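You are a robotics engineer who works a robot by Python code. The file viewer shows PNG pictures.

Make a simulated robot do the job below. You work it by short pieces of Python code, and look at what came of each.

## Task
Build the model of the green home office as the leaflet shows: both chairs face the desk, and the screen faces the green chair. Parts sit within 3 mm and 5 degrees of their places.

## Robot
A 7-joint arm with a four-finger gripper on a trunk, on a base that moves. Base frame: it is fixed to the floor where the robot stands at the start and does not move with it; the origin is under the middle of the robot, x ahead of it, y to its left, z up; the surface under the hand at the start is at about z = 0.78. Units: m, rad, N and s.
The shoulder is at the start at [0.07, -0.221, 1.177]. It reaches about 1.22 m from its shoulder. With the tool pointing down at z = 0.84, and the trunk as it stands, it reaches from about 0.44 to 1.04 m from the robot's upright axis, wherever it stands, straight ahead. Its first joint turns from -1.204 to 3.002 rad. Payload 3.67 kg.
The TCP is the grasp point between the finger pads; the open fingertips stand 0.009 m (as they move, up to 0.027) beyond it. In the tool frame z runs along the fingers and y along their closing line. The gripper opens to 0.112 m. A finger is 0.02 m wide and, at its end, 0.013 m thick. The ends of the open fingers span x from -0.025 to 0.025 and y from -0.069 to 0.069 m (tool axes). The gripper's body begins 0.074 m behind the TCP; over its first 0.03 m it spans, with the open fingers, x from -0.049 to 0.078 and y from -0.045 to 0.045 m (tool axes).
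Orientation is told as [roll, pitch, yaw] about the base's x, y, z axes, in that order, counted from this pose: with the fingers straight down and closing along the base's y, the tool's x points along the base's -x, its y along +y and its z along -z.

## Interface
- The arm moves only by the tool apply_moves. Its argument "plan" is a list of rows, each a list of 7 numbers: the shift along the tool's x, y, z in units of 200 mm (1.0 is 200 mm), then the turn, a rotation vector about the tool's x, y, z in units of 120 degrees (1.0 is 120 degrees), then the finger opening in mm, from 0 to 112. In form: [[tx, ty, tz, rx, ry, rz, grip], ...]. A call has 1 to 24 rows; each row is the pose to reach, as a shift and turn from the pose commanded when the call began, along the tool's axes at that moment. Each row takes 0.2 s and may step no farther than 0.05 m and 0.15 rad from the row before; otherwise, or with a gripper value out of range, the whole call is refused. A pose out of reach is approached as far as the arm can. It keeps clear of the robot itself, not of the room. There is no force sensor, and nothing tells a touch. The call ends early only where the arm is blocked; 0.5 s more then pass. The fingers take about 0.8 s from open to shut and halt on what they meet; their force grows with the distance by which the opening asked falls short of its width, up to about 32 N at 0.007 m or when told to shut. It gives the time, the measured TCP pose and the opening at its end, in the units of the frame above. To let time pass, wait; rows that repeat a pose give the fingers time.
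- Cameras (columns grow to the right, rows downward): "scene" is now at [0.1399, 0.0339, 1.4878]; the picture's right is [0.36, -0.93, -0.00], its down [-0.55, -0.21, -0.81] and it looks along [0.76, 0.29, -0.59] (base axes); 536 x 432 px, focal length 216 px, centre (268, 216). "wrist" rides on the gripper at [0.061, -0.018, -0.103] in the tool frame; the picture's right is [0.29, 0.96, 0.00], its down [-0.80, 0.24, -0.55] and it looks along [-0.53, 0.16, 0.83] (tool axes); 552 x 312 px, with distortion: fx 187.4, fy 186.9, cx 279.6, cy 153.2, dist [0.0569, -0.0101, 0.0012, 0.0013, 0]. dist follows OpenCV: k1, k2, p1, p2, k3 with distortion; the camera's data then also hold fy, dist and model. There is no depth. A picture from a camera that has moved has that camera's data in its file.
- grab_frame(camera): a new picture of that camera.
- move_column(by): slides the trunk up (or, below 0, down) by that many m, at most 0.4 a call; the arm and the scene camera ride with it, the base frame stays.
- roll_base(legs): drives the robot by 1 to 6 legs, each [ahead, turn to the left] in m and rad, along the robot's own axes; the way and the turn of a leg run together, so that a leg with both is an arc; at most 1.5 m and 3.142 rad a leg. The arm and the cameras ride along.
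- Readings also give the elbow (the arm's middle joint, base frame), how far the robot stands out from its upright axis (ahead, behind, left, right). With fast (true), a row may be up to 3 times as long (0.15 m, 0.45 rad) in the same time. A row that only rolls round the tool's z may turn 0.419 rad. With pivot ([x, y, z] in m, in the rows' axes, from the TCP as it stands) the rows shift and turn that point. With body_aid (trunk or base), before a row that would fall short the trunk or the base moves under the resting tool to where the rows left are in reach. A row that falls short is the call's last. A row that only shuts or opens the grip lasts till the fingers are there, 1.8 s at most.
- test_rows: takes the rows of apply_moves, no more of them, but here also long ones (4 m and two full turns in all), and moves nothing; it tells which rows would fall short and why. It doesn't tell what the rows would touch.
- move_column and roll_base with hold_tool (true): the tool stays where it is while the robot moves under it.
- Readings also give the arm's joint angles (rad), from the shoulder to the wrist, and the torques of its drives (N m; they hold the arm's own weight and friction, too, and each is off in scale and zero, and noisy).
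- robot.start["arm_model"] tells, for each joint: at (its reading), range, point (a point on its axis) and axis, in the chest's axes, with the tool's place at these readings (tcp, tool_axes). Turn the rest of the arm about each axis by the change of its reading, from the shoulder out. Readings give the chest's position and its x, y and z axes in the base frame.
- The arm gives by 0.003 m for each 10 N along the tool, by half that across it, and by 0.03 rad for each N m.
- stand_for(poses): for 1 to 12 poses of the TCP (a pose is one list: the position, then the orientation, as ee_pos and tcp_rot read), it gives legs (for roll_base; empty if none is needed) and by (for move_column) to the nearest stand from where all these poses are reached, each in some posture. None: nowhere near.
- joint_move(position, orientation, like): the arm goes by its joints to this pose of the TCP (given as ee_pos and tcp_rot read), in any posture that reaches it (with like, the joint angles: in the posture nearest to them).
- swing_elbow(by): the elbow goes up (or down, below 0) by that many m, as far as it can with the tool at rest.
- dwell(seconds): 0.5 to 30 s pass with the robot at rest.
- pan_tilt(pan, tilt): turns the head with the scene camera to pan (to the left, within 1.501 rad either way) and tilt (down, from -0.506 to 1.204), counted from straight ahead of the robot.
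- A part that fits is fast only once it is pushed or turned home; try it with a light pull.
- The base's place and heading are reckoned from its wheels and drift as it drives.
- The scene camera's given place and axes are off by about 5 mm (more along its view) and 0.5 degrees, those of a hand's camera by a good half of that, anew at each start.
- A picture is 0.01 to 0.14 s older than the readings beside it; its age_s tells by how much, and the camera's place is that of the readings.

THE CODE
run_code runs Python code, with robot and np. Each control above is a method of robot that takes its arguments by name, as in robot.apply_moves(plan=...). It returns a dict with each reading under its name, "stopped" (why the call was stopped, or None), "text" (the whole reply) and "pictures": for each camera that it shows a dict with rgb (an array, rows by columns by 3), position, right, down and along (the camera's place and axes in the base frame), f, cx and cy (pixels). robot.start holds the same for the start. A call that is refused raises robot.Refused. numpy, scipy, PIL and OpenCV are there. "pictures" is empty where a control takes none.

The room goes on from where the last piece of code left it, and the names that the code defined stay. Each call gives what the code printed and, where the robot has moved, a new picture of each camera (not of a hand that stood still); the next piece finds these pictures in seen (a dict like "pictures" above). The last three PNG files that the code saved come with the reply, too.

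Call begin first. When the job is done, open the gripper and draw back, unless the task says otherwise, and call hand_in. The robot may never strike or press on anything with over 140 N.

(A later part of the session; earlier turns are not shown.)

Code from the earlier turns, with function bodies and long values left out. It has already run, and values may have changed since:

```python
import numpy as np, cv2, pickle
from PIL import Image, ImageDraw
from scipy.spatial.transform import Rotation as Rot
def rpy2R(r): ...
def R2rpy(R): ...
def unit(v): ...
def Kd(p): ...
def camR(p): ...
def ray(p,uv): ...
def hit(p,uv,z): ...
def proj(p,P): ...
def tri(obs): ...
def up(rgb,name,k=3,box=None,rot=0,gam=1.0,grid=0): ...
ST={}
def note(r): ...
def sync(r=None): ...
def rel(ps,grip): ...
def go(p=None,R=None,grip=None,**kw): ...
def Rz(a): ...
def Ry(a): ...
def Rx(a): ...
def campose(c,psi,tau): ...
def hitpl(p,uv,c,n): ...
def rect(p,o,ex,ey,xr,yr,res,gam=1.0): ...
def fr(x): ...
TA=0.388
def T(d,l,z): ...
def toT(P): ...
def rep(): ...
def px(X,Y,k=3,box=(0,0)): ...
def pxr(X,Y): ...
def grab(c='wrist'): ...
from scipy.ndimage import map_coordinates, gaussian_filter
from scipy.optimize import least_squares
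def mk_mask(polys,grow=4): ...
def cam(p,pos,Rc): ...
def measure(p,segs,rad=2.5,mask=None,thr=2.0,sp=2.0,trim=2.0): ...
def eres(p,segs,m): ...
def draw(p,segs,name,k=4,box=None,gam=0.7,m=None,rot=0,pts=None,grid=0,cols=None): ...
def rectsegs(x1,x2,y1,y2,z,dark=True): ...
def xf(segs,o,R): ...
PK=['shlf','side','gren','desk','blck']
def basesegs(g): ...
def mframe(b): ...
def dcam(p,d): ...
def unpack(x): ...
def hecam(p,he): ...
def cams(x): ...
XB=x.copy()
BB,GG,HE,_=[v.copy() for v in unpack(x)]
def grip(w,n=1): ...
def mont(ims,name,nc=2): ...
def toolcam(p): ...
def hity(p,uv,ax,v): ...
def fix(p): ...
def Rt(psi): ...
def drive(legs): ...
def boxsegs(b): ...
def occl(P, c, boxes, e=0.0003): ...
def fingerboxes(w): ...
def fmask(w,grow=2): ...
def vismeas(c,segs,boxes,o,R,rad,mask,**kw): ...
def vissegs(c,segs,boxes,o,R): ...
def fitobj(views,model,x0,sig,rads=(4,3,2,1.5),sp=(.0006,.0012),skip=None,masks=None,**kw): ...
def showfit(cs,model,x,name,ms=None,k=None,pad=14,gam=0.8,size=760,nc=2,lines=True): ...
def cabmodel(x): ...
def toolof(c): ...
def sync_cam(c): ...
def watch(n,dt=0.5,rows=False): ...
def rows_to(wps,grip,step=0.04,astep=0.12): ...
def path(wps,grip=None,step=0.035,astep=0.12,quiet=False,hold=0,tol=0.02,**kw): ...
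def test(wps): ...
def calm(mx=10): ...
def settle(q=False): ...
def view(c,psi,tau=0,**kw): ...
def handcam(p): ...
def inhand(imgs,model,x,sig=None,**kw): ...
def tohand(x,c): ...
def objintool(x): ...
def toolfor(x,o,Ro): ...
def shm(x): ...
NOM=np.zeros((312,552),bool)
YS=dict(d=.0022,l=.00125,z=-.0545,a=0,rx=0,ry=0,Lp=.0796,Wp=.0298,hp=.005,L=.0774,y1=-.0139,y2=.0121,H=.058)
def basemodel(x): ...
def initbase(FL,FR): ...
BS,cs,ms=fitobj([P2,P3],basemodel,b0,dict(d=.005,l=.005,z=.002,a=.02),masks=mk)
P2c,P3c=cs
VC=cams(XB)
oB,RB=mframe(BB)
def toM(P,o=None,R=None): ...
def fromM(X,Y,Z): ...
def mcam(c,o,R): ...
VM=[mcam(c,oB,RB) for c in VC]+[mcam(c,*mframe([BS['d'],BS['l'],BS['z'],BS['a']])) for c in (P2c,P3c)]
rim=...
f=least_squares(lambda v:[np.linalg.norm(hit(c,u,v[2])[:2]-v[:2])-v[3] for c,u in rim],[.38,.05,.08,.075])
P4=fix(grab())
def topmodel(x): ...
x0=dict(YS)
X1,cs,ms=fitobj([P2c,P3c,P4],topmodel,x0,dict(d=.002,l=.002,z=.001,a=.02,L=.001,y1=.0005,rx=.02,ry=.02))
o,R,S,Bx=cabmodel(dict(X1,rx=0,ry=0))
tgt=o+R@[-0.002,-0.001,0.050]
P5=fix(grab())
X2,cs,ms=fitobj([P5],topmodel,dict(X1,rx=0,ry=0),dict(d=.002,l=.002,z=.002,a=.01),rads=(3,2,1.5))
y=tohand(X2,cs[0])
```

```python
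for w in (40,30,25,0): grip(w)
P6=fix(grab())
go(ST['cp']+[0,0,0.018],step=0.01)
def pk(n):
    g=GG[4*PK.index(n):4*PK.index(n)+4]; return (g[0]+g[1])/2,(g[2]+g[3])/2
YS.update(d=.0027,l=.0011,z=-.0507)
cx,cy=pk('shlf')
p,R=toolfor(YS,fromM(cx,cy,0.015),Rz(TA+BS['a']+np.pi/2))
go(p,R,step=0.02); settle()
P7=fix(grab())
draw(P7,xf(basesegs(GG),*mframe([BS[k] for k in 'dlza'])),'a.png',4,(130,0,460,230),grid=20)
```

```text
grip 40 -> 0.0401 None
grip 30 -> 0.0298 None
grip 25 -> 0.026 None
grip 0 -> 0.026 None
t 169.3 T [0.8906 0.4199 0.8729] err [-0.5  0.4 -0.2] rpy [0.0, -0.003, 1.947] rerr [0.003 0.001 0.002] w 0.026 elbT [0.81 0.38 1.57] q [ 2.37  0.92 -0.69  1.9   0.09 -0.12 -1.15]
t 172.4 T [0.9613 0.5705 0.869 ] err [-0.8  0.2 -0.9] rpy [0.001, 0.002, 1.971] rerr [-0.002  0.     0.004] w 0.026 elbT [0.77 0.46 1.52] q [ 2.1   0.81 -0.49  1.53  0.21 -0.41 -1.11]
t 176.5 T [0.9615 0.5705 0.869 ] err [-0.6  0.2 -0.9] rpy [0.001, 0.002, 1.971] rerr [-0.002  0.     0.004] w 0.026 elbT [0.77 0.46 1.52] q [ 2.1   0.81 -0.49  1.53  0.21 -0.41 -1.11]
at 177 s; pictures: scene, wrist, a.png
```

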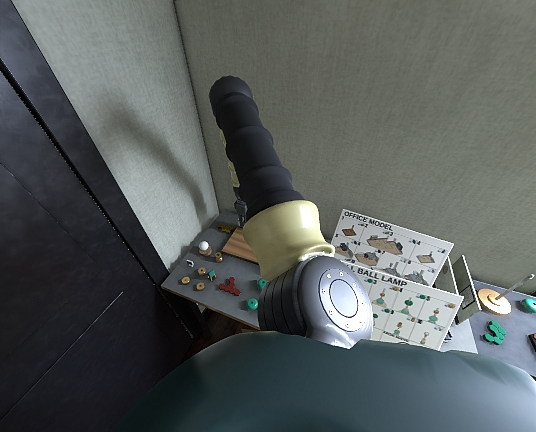

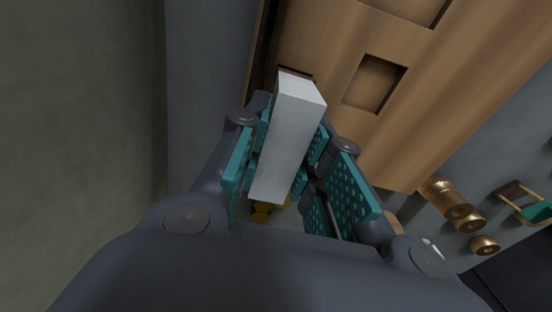

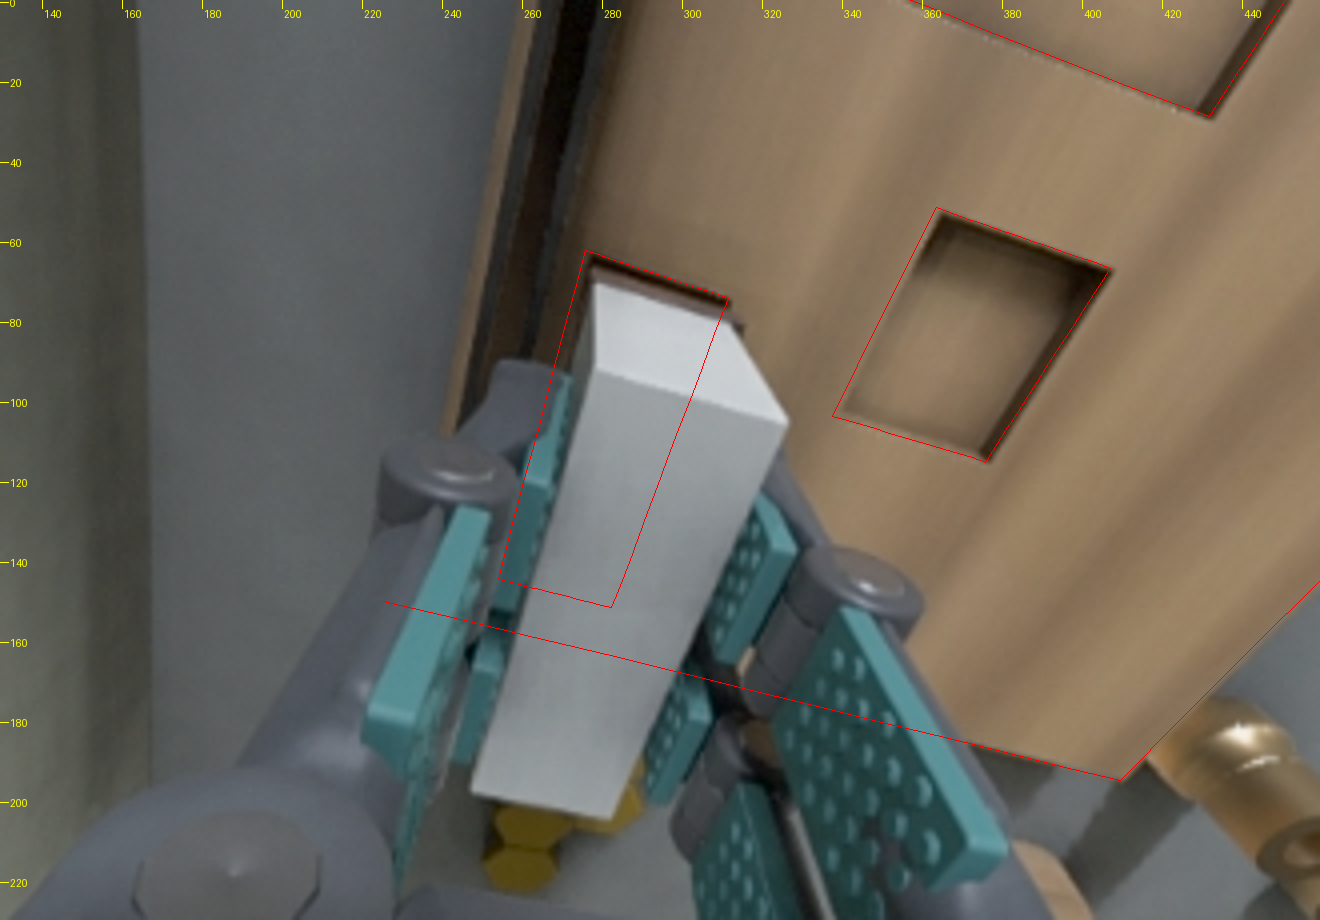

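```python
src6=r'''
def boxmask(c,boxes,o,R,grow=3):
    polys=[]
    for b in boxes:
        P=np.array([[x,y,z] for x in b[0:2] for y in b[2:4] for z in b[4:6]])@R.T+o
        cc=(P-c['position'])@camR(c)
        if cc[:,2].min()<0.005: continue
        if (np.hypot(cc[:,0],cc[:,1])/cc[:,2]).max()>2.3: 
            uv=cc[:,:2]/cc[:,2:]*187+[279.6,153.2]
        else: uv=proj(c,P)
        polys.append(cv2.convexHull(np.clip(uv,-3000,3000).astype(np.float32))[:,0])
    return mk_mask(polys,grow)
PLACED=[]   # boxes in the model frame
DROP=set()  # indices of base segments not to use
def basemodel(x):
    o,R=mframe([x['d'],x['l'],x['z'],x['a']]); S=basesegs(GG)+EXTRA
    return o,R,[None if i in DROP else s for i,s in enumerate(S)],PLACED
EXTRA=[]
def locate(p,held=None,rads=(4,2.5,1.5),show=None,sp=(.0015,.0015),extra=None,box=(100,0,500,240),k=3):
    """camera pose against the base (taken as fixed at BS); held=(model,y)"""
    m=fmask(p['w']).copy()
    if held:
        o,R,S,B=held[0](held[1]); m|=boxmask(handcam(p),B,o,R)
    if extra is not None: m|=extra
    x,cs,ms=fitobj([p],basemodel,BS,{},rads=rads,sp=sp,masks=[m]); c=cs[0]
    if held:
        tp,tR=toolof(c); ot,Rto=objintool(held[1]); o,R=mframe([BS[k_] for k_ in 'dlza'])
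        print('held part in model: mm',np.round(toM(tp+tR@ot)*1000,2),'ypr',np.round(Rot.from_matrix(R.T@tR@Rto).as_euler('ZYX'),4))
    if show:
        o,R,S,B=basemodel(BS); sg=vissegs(c,S,B,o,R); cols=[(255,0,0)]*len(sg)
        if held:
            o,R,S,B=held[0](held[1]); M=tR@Rt(0).T; s2=vissegs(c,S,B,tp+M@o,M@R); sg+=s2; cols+=[(0,200,255)]*len(s2)
        draw(c,sg,show,k,box,m=ms[0],cols=cols,grid=20)
    return c
def Rm(a): return Rz(TA-np.pi/2+BS['a']+a)
'''
open('helpers6.py','w').write(src6); exec(src6)
YS.update(L=.0777,y1=-.0141,y2=.0122)
YS,cs,ms=inhand([P7],topmodel,YS,dict(d=.002,l=.001,z=.001,a=.01,rx=.003,ry=.003),rads=(2.5,1.5),masks=[NOM])
c=locate(P7,(cabmodel,YS),show='a.png',box=(240,40,345,130),k=10)
print(np.array(pk('shlf'))*1000)
```

```text
d=3.0(0.2) l=1.7(0.2) z=-49.9(0.2) a=-0.3(1.6) rx=-1.8(2.9) ry=-4.3(2.6)
n [150] med [0.15] dcam max 0.0

n [216] med [0.11] dcam max 1.9
held part in model: mm [ 54.67 182.63  15.57] ypr [-3.1374 -0.0025 -0.0039]
[ 55.6035 182.7694]
at 177 s; pictures: a.png
```

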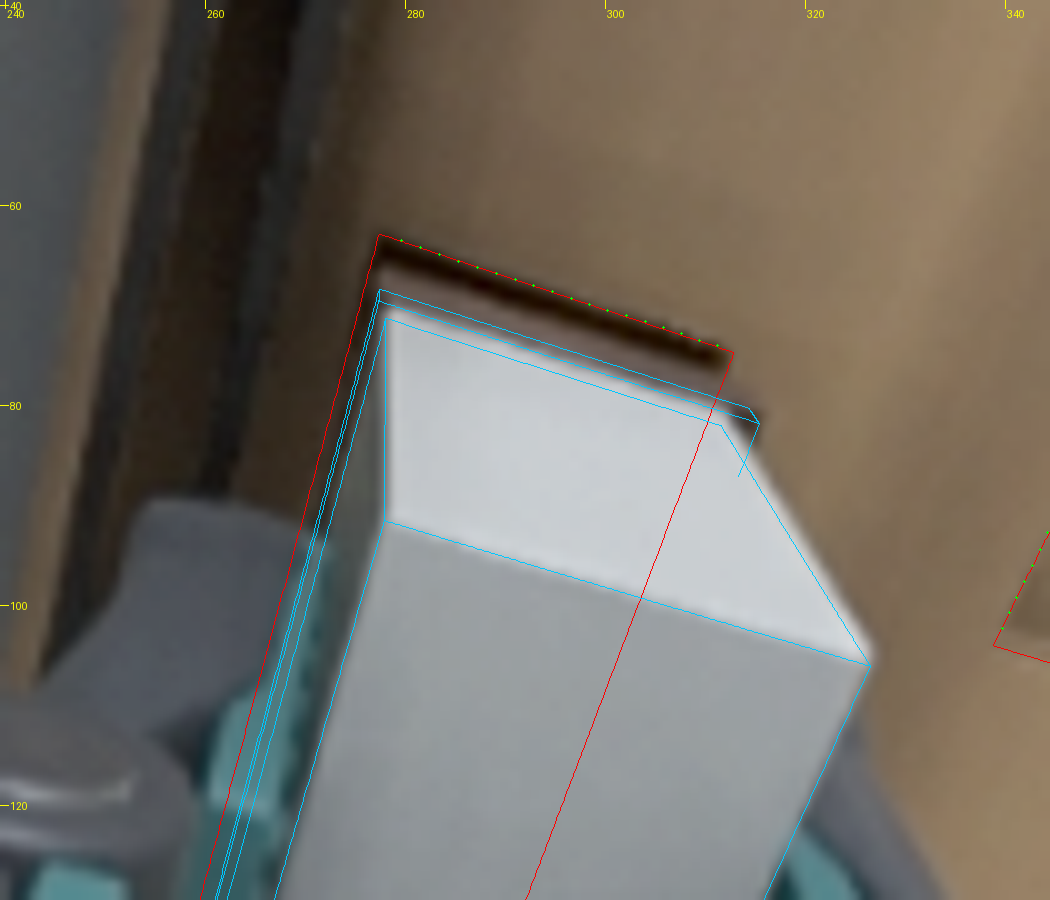

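```python
draw(P7,[],'a.png',16,(268,56,330,110),gam=.6,grid=5)
def prof(p,a,b,n=12,w=4):
    a=np.array(a,float);b=np.array(b,float); t=unit(b-a); nn=np.array([-t[1],t[0]]); L=np.linalg.norm(b-a)
    for s in np.arange(0,L+.01,0.5):
        q=a+s*t+np.linspace(-w,w,9)[:,None]*nn
        print(np.round(a+s*t,1),np.round([map_coordinates(p['rgb'][...,c].astype(float),[q[:,1],q[:,0]],order=1).mean() for c in range(3)]))
prof(P7,(296.5,66),(293.2,77))
tc=toolcam(P7)
for uv in [(278.8,91.3),(326.7,104.8),(247.2,197),(282,204)]: print(np.round(hity(tc,np.array(uv),2,-.008)*1000,1))
```

```text
[296.5  66. ] [78. 61. 43.]
[296.4  66.5] [77. 60. 43.]
[296.2  67. ] [76. 60. 43.]
[296.1  67.4] [76. 60. 44.]
[295.9  67.9] [73. 59. 44.]
[295.8  68.4] [65. 52. 38.]
[295.6  68.9] [51. 39. 27.]
[295.5  69.4] [34. 24. 14.]
[295.4  69.8] [22. 12.  4.]
[295.2  70.3] [17.  7.  1.]
[295.1  70.8] [21. 11.  4.]
[294.9  71.3] [33. 22. 14.]
[294.8  71.7] [50. 37. 29.]
[294.6  72.2] [65. 51. 43.]
[294.5  72.7] [74. 60. 53.]
[294.3  73.2] [78. 65. 59.]
[294.2  73.7] [79. 69. 65.]
[294.1  74.1] [85. 78. 77.]
[293.9  74.6] [105. 101. 102.]
[293.8  75.1] [135. 134. 136.]
[293.6  75.6] [159. 161. 164.]
[293.5  76.1] [171. 174. 178.]
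[293.3  76.5] [174. 178. 182.]
[ 36.3 -11.9  -8. ]
[36.8 13.8 -8. ]
[-41.8 -12.3  -8. ]
[-41.7  13.7  -8. ]
at 177 s; pictures: a.png
```

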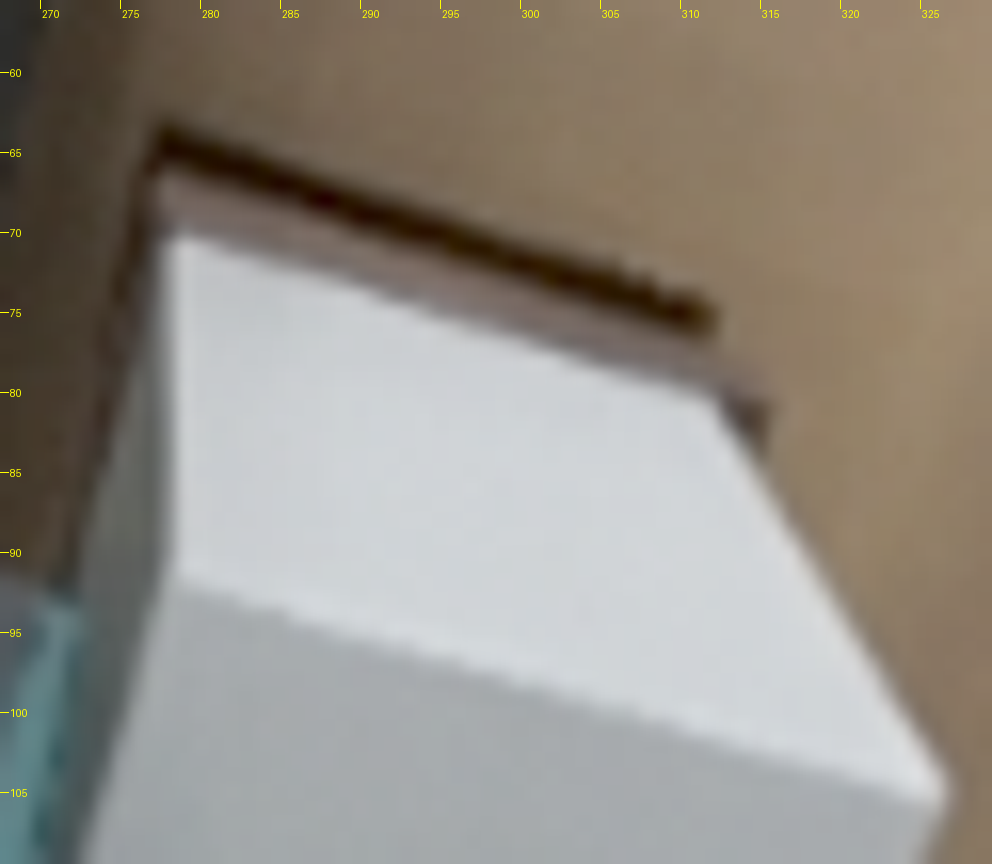

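```python
print(np.round(hity(tc,np.array((294.8,71.7)),2,.050)*1000,1),np.round(hity(tc,np.array((293.75,75.3)),2,.045)*1000,1),np.round(hity(tc,np.array((315.6,81)),2,.045)*1000,1),np.round(hity(tc,np.array((277,66.2)),2,.05)*1000,1))
e=hity(tc,np.array((294.8,71.7)),2,.050)[0]
YS.update(Lp=.0793,d=-(e-.0793/2),ry=0.012,rx=0,l=.0016,z=-.050)
c=locate(P7,(cabmodel,YS)); sync_cam(c)
p,R=toolfor(dict(YS,ry=0.006),fromM(cx,cy,0.003),Rm(np.pi))
go(p,R,step=0.005); settle()
P8=fix(grab()); c=locate(P8,(cabmodel,YS),show='a.png',box=(255,50,335,120),k=12)
```

```text
[38.3 -0.  50. ] [36.6 -0.6 45. ] [37.4 16.4 45. ] [ 38.1 -13.9  50. ]

n [201] med [0.1] dcam max 1.5
held part in model: mm [ 56.45 182.67  15.3 ] ypr [-3.1378  0.0135 -0.0016]
resync mm [ 0.3  0.6 -0.4] [-0.0008 -0.002   0.0041]
t 178.1 T [0.9626 0.5715 0.8569] err [-0.1  0.1 -0.2] rpy [0.007, -0.007, 1.968] rerr [-0.002  0.007  0.001] w 0.026 elbT [0.77 0.46 1.51] q [ 2.07  0.83 -0.46  1.51  0.21 -0.4  -1.11]
t 189.1 T [0.9626 0.5712 0.8577] err [-0.1 -0.2  0.6] rpy [0.007, -0.007, 1.968] rerr [-0.002  0.007  0.001] w 0.026 elbT [0.77 0.46 1.51] q [ 2.08  0.82 -0.46  1.52  0.21 -0.4  -1.11]

n [231] med [0.1] dcam max 2.2
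held part in model: mm [ 55.21 182.59   3.06] ypr [-3.139   0.0052  0.003 ]
at 189 s; pictures: scene, wrist, a.png
```

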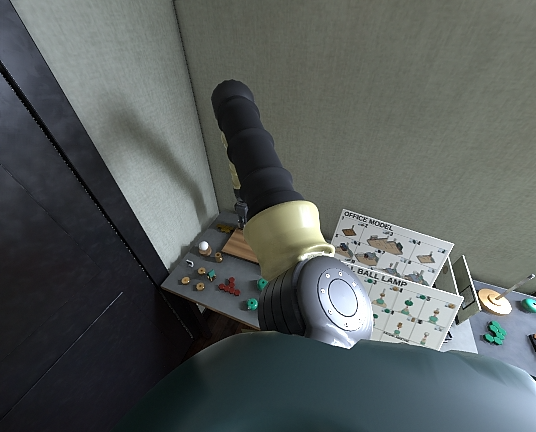

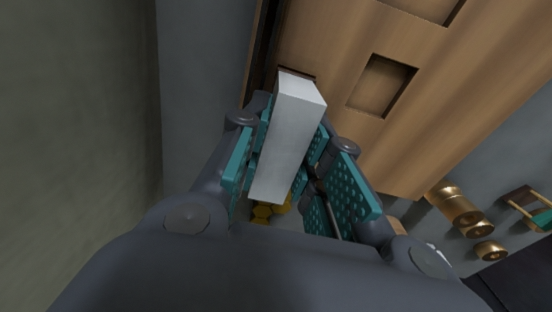

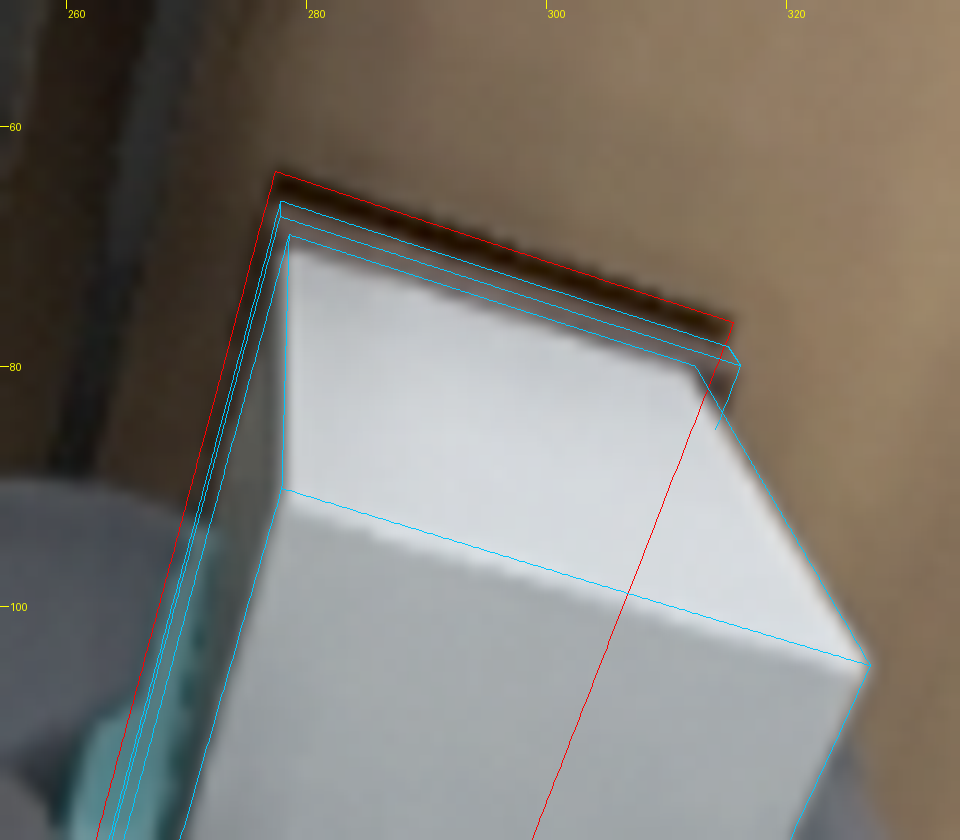

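```python
def mv(dX=0,dY=0,dZ=0,da=0,st=True,step=0.003):
    R=Rm(0); go(ST['cp']+R@np.array([dX,dY,dZ])/1000,Rz(da)@ST['cR'],step=step,quiet=True)
    if st: calm()
    rep()
sync_cam(c)
mv(0.8,0,0,-0.002)
mv(0,0,-6)
P9=fix(grab()); c=locate(P9,(cabmodel,YS),show='a.png',box=(240,45,345,215),k=6)
```

```text
resync mm [-0.   0.4  0. ] [-0.0004  0.0031  0.0026]
t 192.0 T [0.9617 0.5706 0.8571] err [-0.9 -0.4 -0.1] rpy [0.008, -0.008, 1.963] rerr [-0.001  0.005 -0.004] w 0.026 elbT [0.77 0.46 1.51] q [ 2.08  0.82 -0.47  1.52  0.21 -0.4  -1.11]
t 195.2 T [0.9613 0.5699 0.8504] err [-1.3 -1.1 -0.8] rpy [0.008, -0.008, 1.963] rerr [-0.001  0.005 -0.004] w 0.026 elbT [0.77 0.46 1.51] q [ 2.07  0.83 -0.46  1.51  0.21 -0.39 -1.11]

n [316] med [0.07] dcam max 2.3
held part in model: mm [ 56.32 182.73  -2.73] ypr [3.137  0.0048 0.003 ]
at 195 s; pictures: scene, wrist, a.png
```

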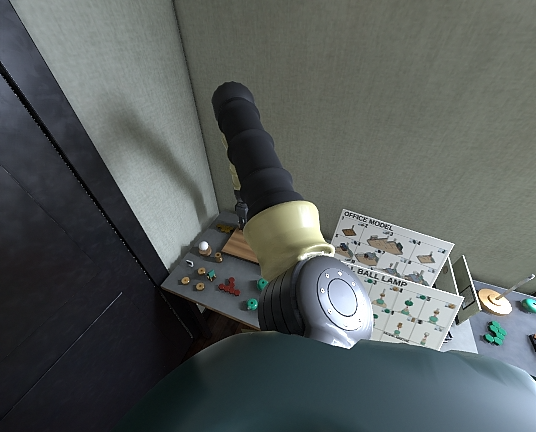

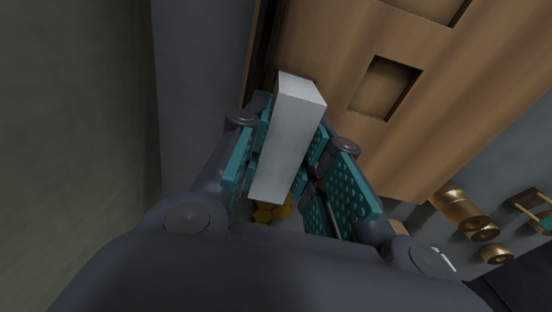

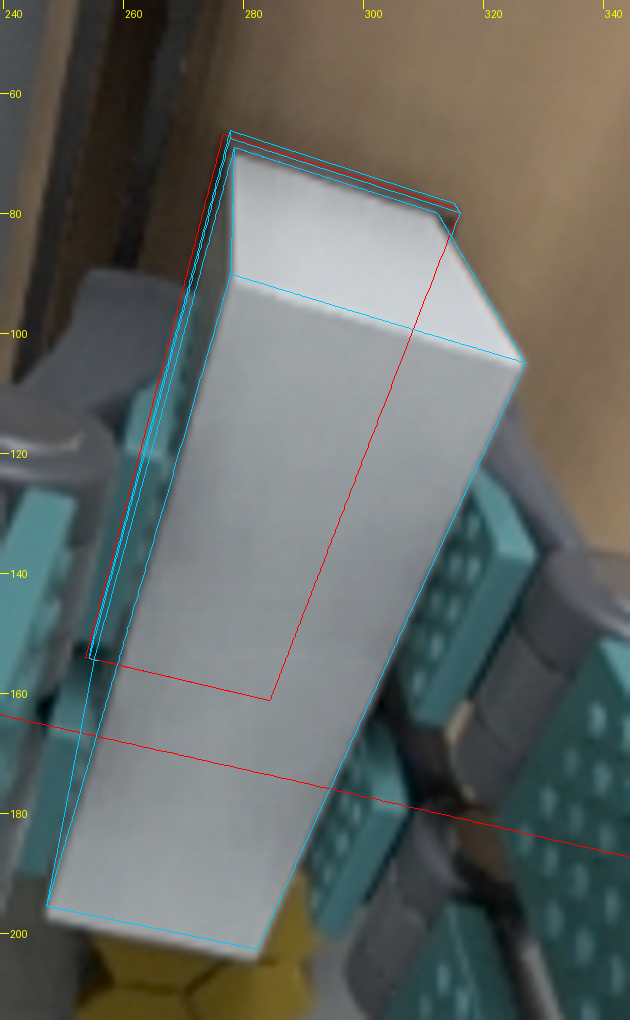

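```python
for dz in (-2,-2,-2):
    mv(0,0,dz); print(ST['r']['joint torques'])
    P9=fix(grab()); c=locate(P9,(cabmodel,YS),show='a.png',box=(240,45,345,215),k=6)
```

```text
t 197.6 T [0.9621 0.5693 0.8501] err [-0.5 -1.6  0.9] rpy [0.008, -0.008, 1.963] rerr [-0.001  0.005 -0.004] w 0.026 elbT [0.77 0.46 1.5 ] q [ 2.06  0.83 -0.45  1.51  0.21 -0.39 -1.11]
[32.18, -23.32, -1.47, -8.24, 0.21, 0.36, -0.02]

n [345] med [0.06] dcam max 2.4
held part in model: mm [ 56.36 182.69  -4.39] ypr [3.1362 0.0047 0.0034]
t 200.0 T [0.9623 0.5697 0.8462] err [-0.3 -1.3 -1. ] rpy [0.008, -0.008, 1.963] rerr [-0.001  0.005 -0.004] w 0.026 elbT [0.77 0.46 1.51] q [ 2.06  0.83 -0.45  1.51  0.21 -0.39 -1.11]
[31.76, -23.11, -1.54, -7.94, 0.14, 0.32, -0.09]

n [374] med [0.05] dcam max 2.3
held part in model: mm [ 56.4  182.66  -6.1 ] ypr [3.1362 0.0045 0.0039]
t 202.3 T [0.9602 0.572  0.847 ] err [-2.4  1.1  1.8] rpy [0.005, -0.005, 1.963] rerr [-0.002  0.001 -0.005] w 0.026 elbT [0.77 0.46 1.5 ] q [ 2.05  0.83 -0.44  1.5   0.21 -0.4  -1.11]
[29.53, -20.46, -1.32, -7.4, 0.32, 0.23, 0.15]

n [383] med [0.06] dcam max 2.7
held part in model: mm [ 56.28 182.37  -6.84] ypr [3.137  0.0083 0.0012]
at 202 s; pictures: scene, wrist, a.png
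```

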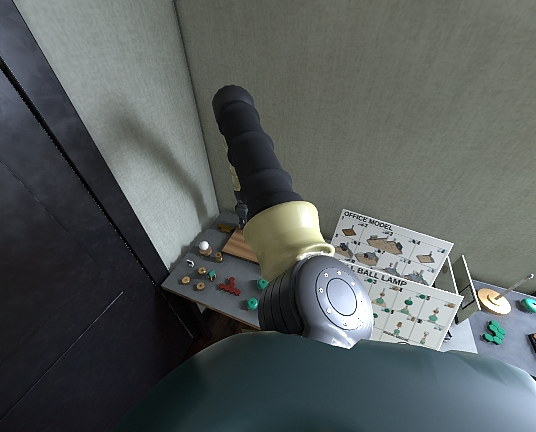

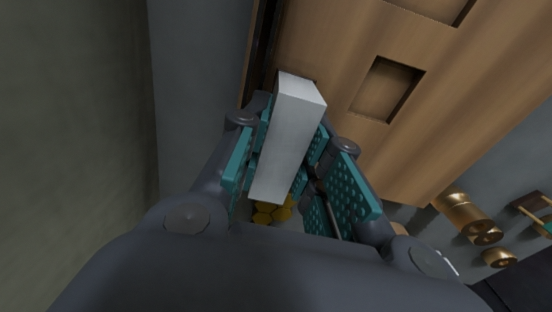

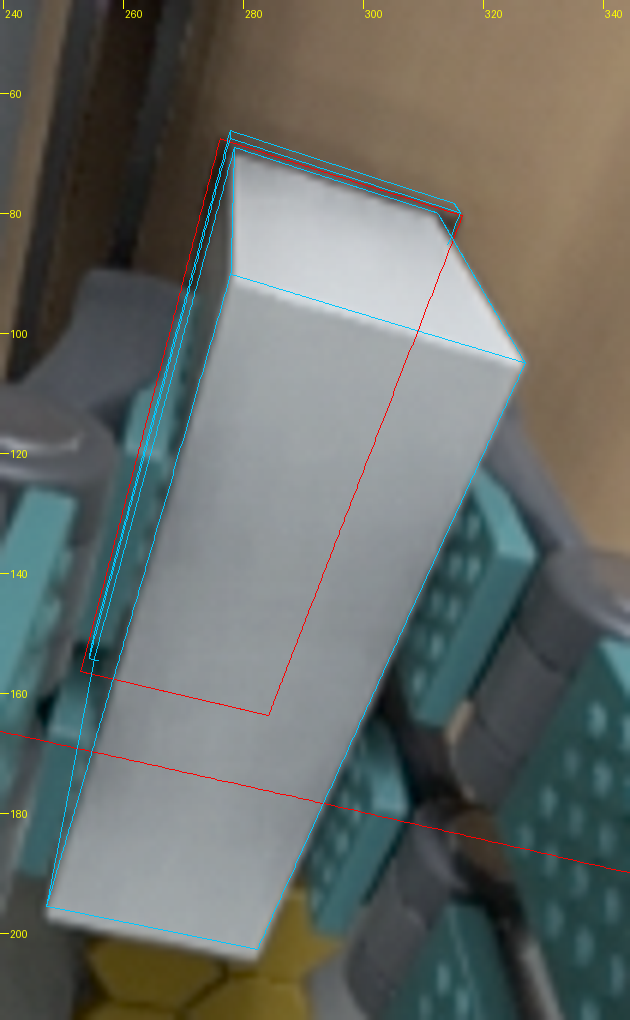

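```python
for dz in (-3,4.5,1.5,1):
    mv(0,0,dz); print(ST['r']['joint torques'])
    P9=fix(grab()); c=locate(P9,(cabmodel,YS),show='a.png',box=(240,45,345,215),k=6)
```

```text
t 204.7 T [0.96   0.5721 0.847 ] err [-2.6  1.2  4.8] rpy [0.003, -0.005, 1.965] rerr [-0.002 -0.001 -0.003] w 0.026 elbT [0.77 0.46 1.5 ] q [ 2.04  0.83 -0.44  1.49  0.21 -0.4  -1.1 ]
[26.92, -19.13, 0.15, -5.22, 0.46, 0.03, -0.04]

n [381] med [0.06] dcam max 2.6
held part in model: mm [ 56.24 182.33  -6.89] ypr [ 3.1379  0.0088 -0.0003]
t 208.7 T [0.9603 0.5719 0.8471] err [-2.4  1.   0.4] rpy [0.005, -0.007, 1.963] rerr [-0.001  0.002 -0.005] w 0.026 elbT [0.77 0.46 1.5 ] q [ 2.05  0.83 -0.44  1.5   0.21 -0.39 -1.11]
[31.36, -21.76, -0.94, -8.06, 0.45, 0.21, -0.03]

n [390] med [0.05] dcam max 2.3
held part in model: mm [ 56.24 182.48  -6.5 ] ypr [3.1368 0.0057 0.0011]
t 215.1 T [0.9615 0.5713 0.8483] err [-1.1  0.3  0.1] rpy [0.007, -0.006, 1.961] rerr [-0.002  0.003 -0.006] w 0.026 elbT [0.77 0.46 1.5 ] q [ 2.06  0.83 -0.45  1.51  0.21 -0.39 -1.1 ]
[31.59, -22.68, -1.51, -9.04, 0.22, 0.18, 0.07]

n [375] med [0.04] dcam max 2.3
held part in model: mm [ 56.29 182.72  -5.79] ypr [3.1365 0.0056 0.0022]
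t 217.3 T [0.9616 0.5708 0.8487] err [-1.  -0.1 -0.5] rpy [0.007, -0.006, 1.961] rerr [-0.002  0.003 -0.006] w 0.026 elbT [0.77 0.46 1.5 ] q [ 2.06  0.83 -0.45  1.51  0.21 -0.39 -1.11]
[31.71, -23.12, -2.34, -8.62, 0.32, 0.37, 0.02]

n [359] med [0.07] dcam max 2.1
held part in model: mm [ 56.29 182.68  -5.03] ypr [3.1366 0.0055 0.0028]
at 217 s; pictures: scene, wrist, a.png
```

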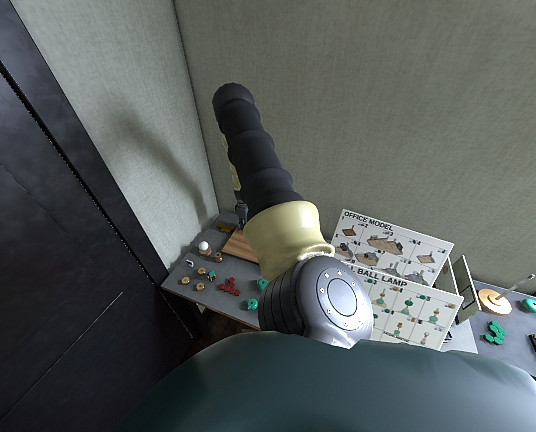

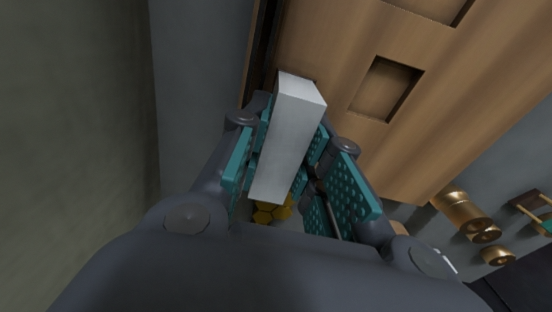

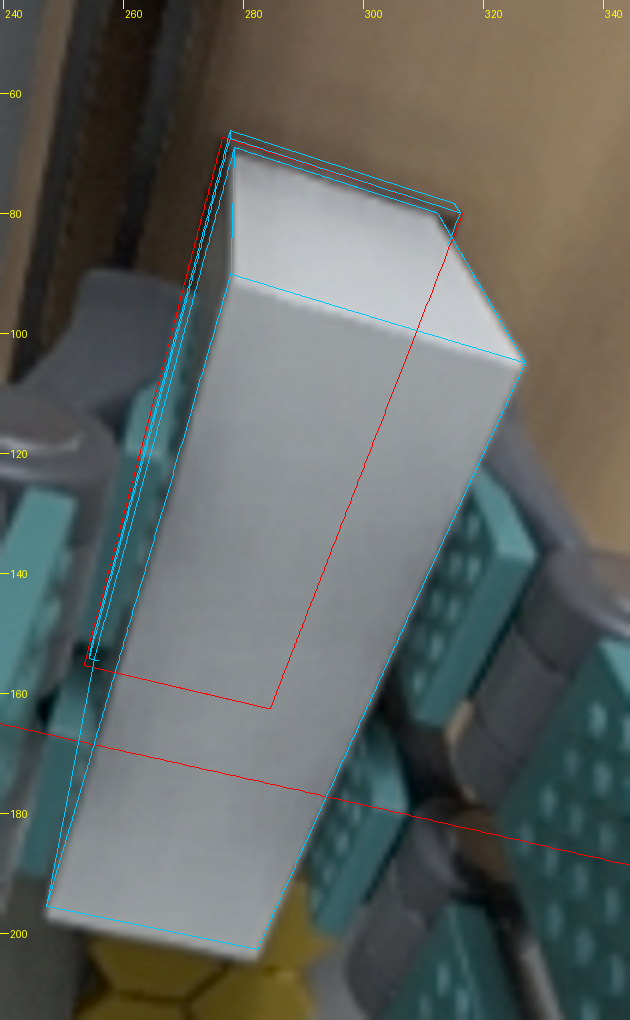

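```python
mv(0,0,-2.4)
for w in (30,44): grip(w)
calm()
go(ST['cp']+[0,0,0.07],step=0.015); grip(80); calm()
Q1=fix(grab())
cx,cy=pk('shlf'); PLACED.append([cx-.04,cx+.04,cy-.015,cy+.015,0,.053])
c=locate(Q1)
x0=dict(YS); x0['d'],x0['l'],x0['z']=toT(fromM(cx,cy,-.006)); x0.update(a=BS['a']+np.pi/2,rx=0,ry=0)
X3,cs,ms=fitobj([c],topmodel,x0,dict(d=.002,l=.002,z=.002,a=.01),sp=(1e-6,1e-6)); print(toM(T(X3['d'],X3['l'],X3['z']))*1000,X3['a']-BS['a']-np.pi/2)
showfit(cs,topmodel,X3,'a.png',ms,pad=30)
```

```text
t 220.3 T [0.9619 0.5704 0.8463] err [-0.7 -0.6 -0.5] rpy [0.004, -0.004, 1.963] rerr [-0.003 -0.    -0.005] w 0.026 elbT [0.77 0.46 1.5 ] q [ 2.05  0.83 -0.44  1.5   0.21 -0.4  -1.1 ]
grip 30 -> 0.0295 None
grip 44 -> 0.0446 None
t 226.2 T [0.9622 0.5719 0.9154] err [-0.4  0.9 -1.4] rpy [0.006, -0.001, 1.961] rerr [-0.007  0.001 -0.007] w 0.0446 elbT [0.76 0.45 1.56] q [ 2.2   0.78 -0.56  1.57  0.19 -0.44 -1.09]
grip 80 -> 0.0796 None

n [295] med [0.06] dcam max 1.4
d=960.4(0.1) l=573.9(0.1) z=798.3(0.4) a=1576.9(2.5)
n [108] med [0.07] dcam max 0.0
[ 54.7094 182.208   -5.8968] -0.0017467770574126629
at 233 s; pictures: scene, wrist, a.png
```

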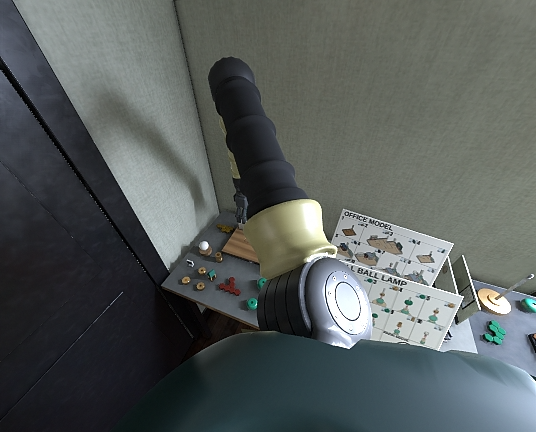

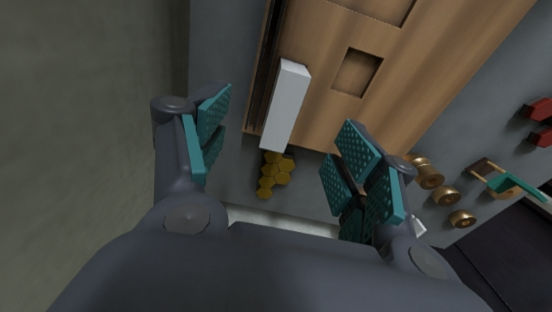

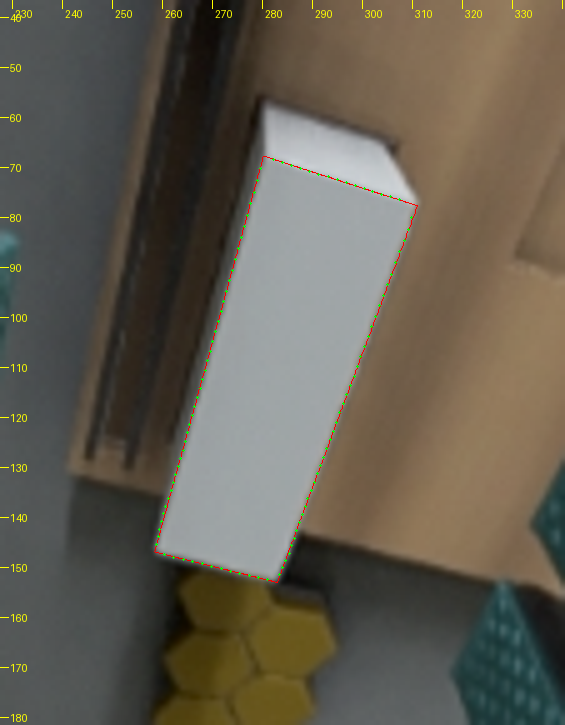

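```python
def curM(c): return mcam(c,*mframe([BS[k] for k in 'dlza']))
RV={'Q1':curM(c)}
def viewM(X,Y,Z,psi,tau=0,**kw): return view(fromM(X,Y,Z),psi+BS['a'],tau,**kw)
grip(50)
go(fromM(0.13,0.13,0.11),None)
go(fromM(0.215,0.07,0.045),Rt(np.pi/2)); calm(); RV['R1']=curM(locate(fix(grab())))
go(fromM(0.19,0.11,0.05),Rt(np.pi/2)); calm(); RV['R2']=curM(locate(fix(grab())))
go(fromM(0.19,0.11,0.11),Rt(np.pi/2))
go(fromM(0.17,0.195,0.11),Rt(np.pi/2)); calm(); RV['R3']=curM(locate(fix(grab())))
for k,n in zip(('R1','R2','R3'),'abc'): draw(RV[k],[],n+'.png',3,(0,0,552,200),gam=.55,grid=20)
```

```text
grip 50 -> 0.0496 None
t 235.8 T [0.9081 0.4982 0.914 ] err [-0.8  0.  -0.2] rpy [-0.001, -0.007, 1.963] rerr [ 0.002 -0.004 -0.005] w 0.0496 elbT [0.76 0.42 1.59] q [ 2.33  0.8  -0.64  1.8   0.17 -0.26 -1.13]
t 237.3 T [0.8469 0.414  0.8478] err [-2.6  1.3 -1.4] rpy [0.0, -0.007, 1.955] rerr [ 0.006  0.003 -0.004] w 0.0496 elbT [0.81 0.38 1.55] q [ 2.31  0.92 -0.62  1.96  0.12 -0.02 -1.17]

n [230] med [0.08] dcam max 1.2
t 240.6 T [0.8869 0.4361 0.8539] err [-2.4 -1.9 -0.3] rpy [0.001, -0.007, 1.955] rerr [ 0.006  0.004 -0.004] w 0.0496 elbT [0.8  0.39 1.55] q [ 2.29  0.92 -0.62  1.86  0.12 -0.12 -1.16]

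n [357] med [0.1] dcam max 0.7
t 243.8 T [0.8876 0.4381 0.9145] err [-1.7  0.1  0.3] rpy [-0.001, 0.0, 1.954] rerr [ 0.    -0.001 -0.005] w 0.0496 elbT [0.78 0.39 1.6 ] q [ 2.42  0.84 -0.73  1.92  0.11 -0.18 -1.15]
t 246.2 T [0.9708 0.4575 0.9154] err [-3.4 -1.1  1.2] rpy [-0.001, 0.0, 1.954] rerr [ 0.    -0.001 -0.005] w 0.0496 elbT [0.79 0.38 1.59] q [ 2.39  0.86 -0.74  1.76  0.13 -0.3  -1.18]

n [322] med [0.1] dcam max 1.1
at 251 s; pictures: scene, wrist, a.png, b.png, c.png
```

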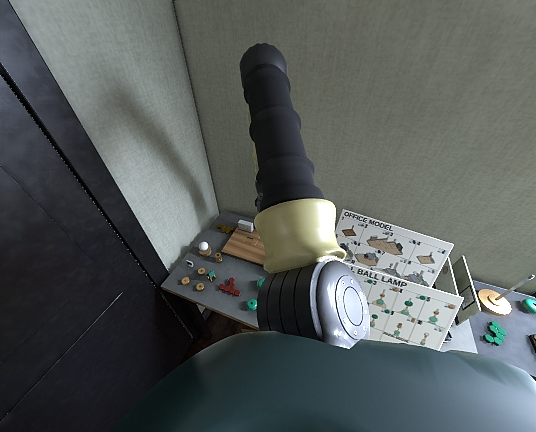

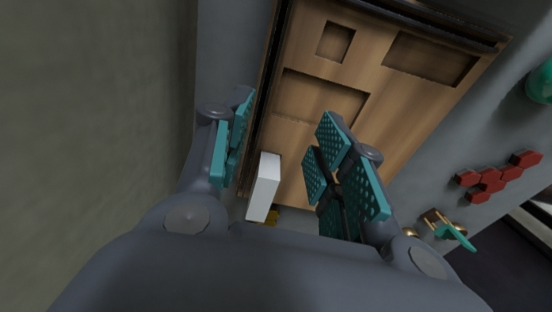

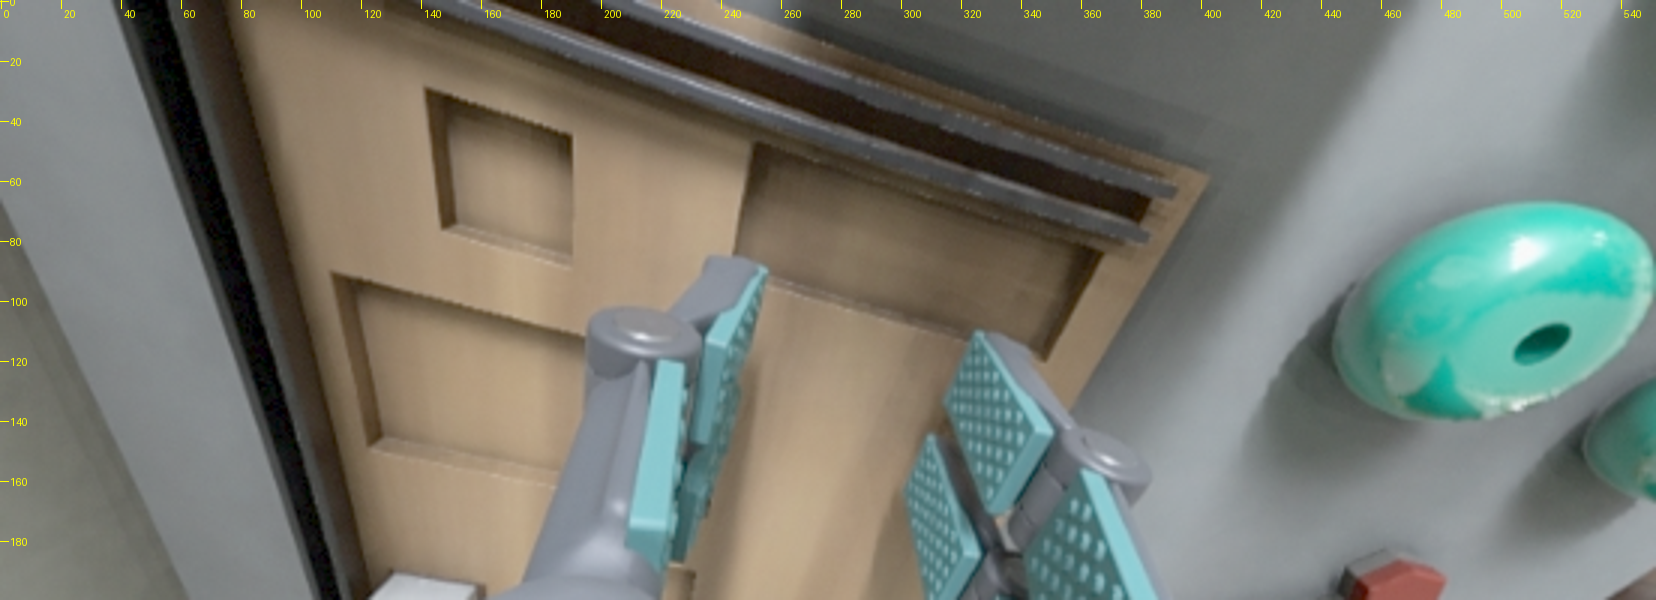

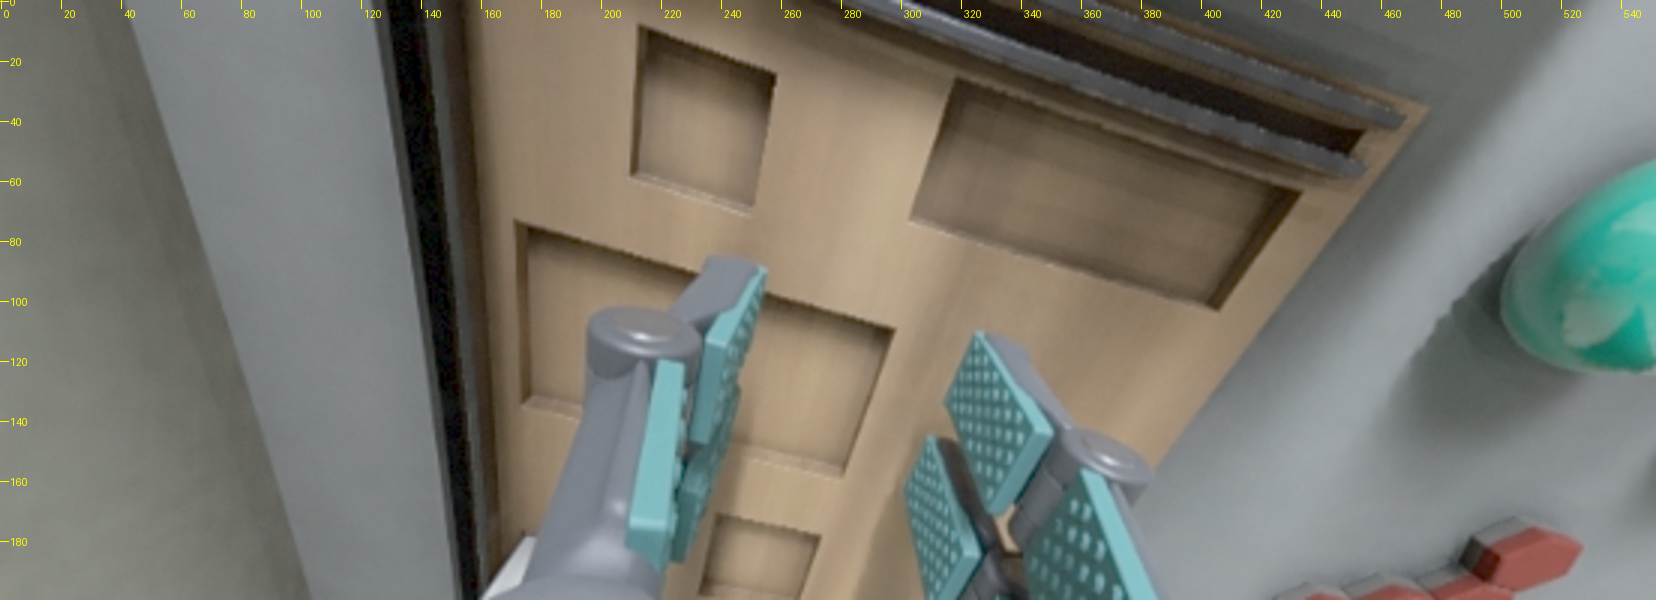

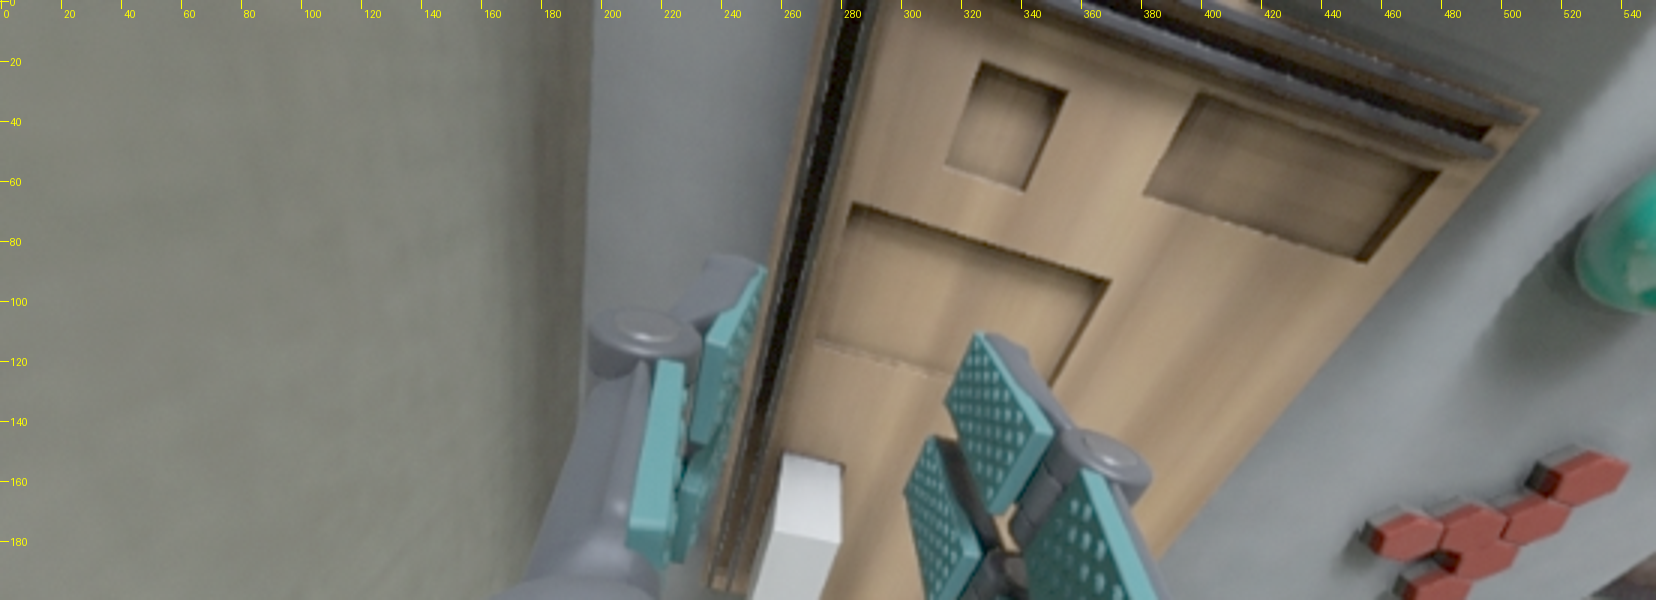

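```python
RV['P5']=curM(locate(P5,extra=mk_mask([[(272,65),(315,75),(330,105),(285,210),(242,200)]])))
RV['P7']=curM(locate(P7,(cabmodel,YS)))
for i in range(7): RV['M%d'%(i+1)]=VM[i]
def xprof(c,ax,rng,along,Z=0):
    u=np.arange(rng[0],rng[1],0.0001); v=np.linspace(along[0],along[1],60)
    U,V=np.meshgrid(u,v); P=np.stack([U,V,0*U+Z] if ax==0 else [V,U,0*U+Z],-1).reshape(-1,3); uv=proj(c,P)
    return u,np.stack([map_coordinates(c['rgb'][...,k].astype(float),[uv[:,1],uv[:,0]],order=3,mode='nearest').reshape(U.shape).mean(0) for k in range(3)],-1)
def profimg(items,ax,rng,name,Z=0):
    W=int((rng[1]-rng[0])/0.0001)*4; im=Image.new('RGB',(W+150,len(items)*130+20)); d=ImageDraw.Draw(im)
    for j,(k,al) in enumerate(items):
        c=RV[k]; u,pf=xprof(c,ax,rng,al,Z); g=(255*(np.clip(pf,0,255)/160)**.6).clip(0,255).astype(np.uint8)
        im.paste(Image.fromarray(np.repeat(np.repeat(g[None],125,0),4,1)),(0,j*130+20))
        L=pf.mean(1); d.line([(i*4,j*130+140-110*L[i]/L.max()) for i in range(len(L))],fill=(255,255,0))
        d.text((W+4,j*130+30),'%s\ncam %.0f\nz %.0f'%(k,c['position'][ax]*1000,c['position'][2]*1000))
    for v in range(int(round(rng[0]*1000)),int(rng[1]*1000)+1):
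        X=(v/1000-rng[0])/0.0001*4; d.line([(X,12),(X,im.height)],fill=(0,120,255) if v%5==0 else None) if v%5==0 else d.line([(X,12),(X,20)]); d.text((X-8,0),str(v))
    im.save(name)
profimg([('R1',(.03,.09)),('P5',(.03,.09)),('R2',(.03,.09)),('M4',(.03,.09)),('M7',(.02,.08)),('M3',(.04,.09)),('M2',(.03,.09))],0,(.258,.294),'a.png')
profimg([('Q1',(.10,.13)),('P7',(.10,.13)),('R3',(.15,.2)),('R2',(.15,.2)),('R1',(.15,.2)),('M5',(.03,.08)),('M3',(.04,.2))],1,(.196,.232),'b.png')
```

```text
n [165] med [0.08] dcam max 0.9

n [201] med [0.1] dcam max 1.5
held part in model: mm [ 56.45 182.67  15.3 ] ypr [-3.1378  0.0135 -0.0016]
at 251 s; pictures: a.png, b.png
```

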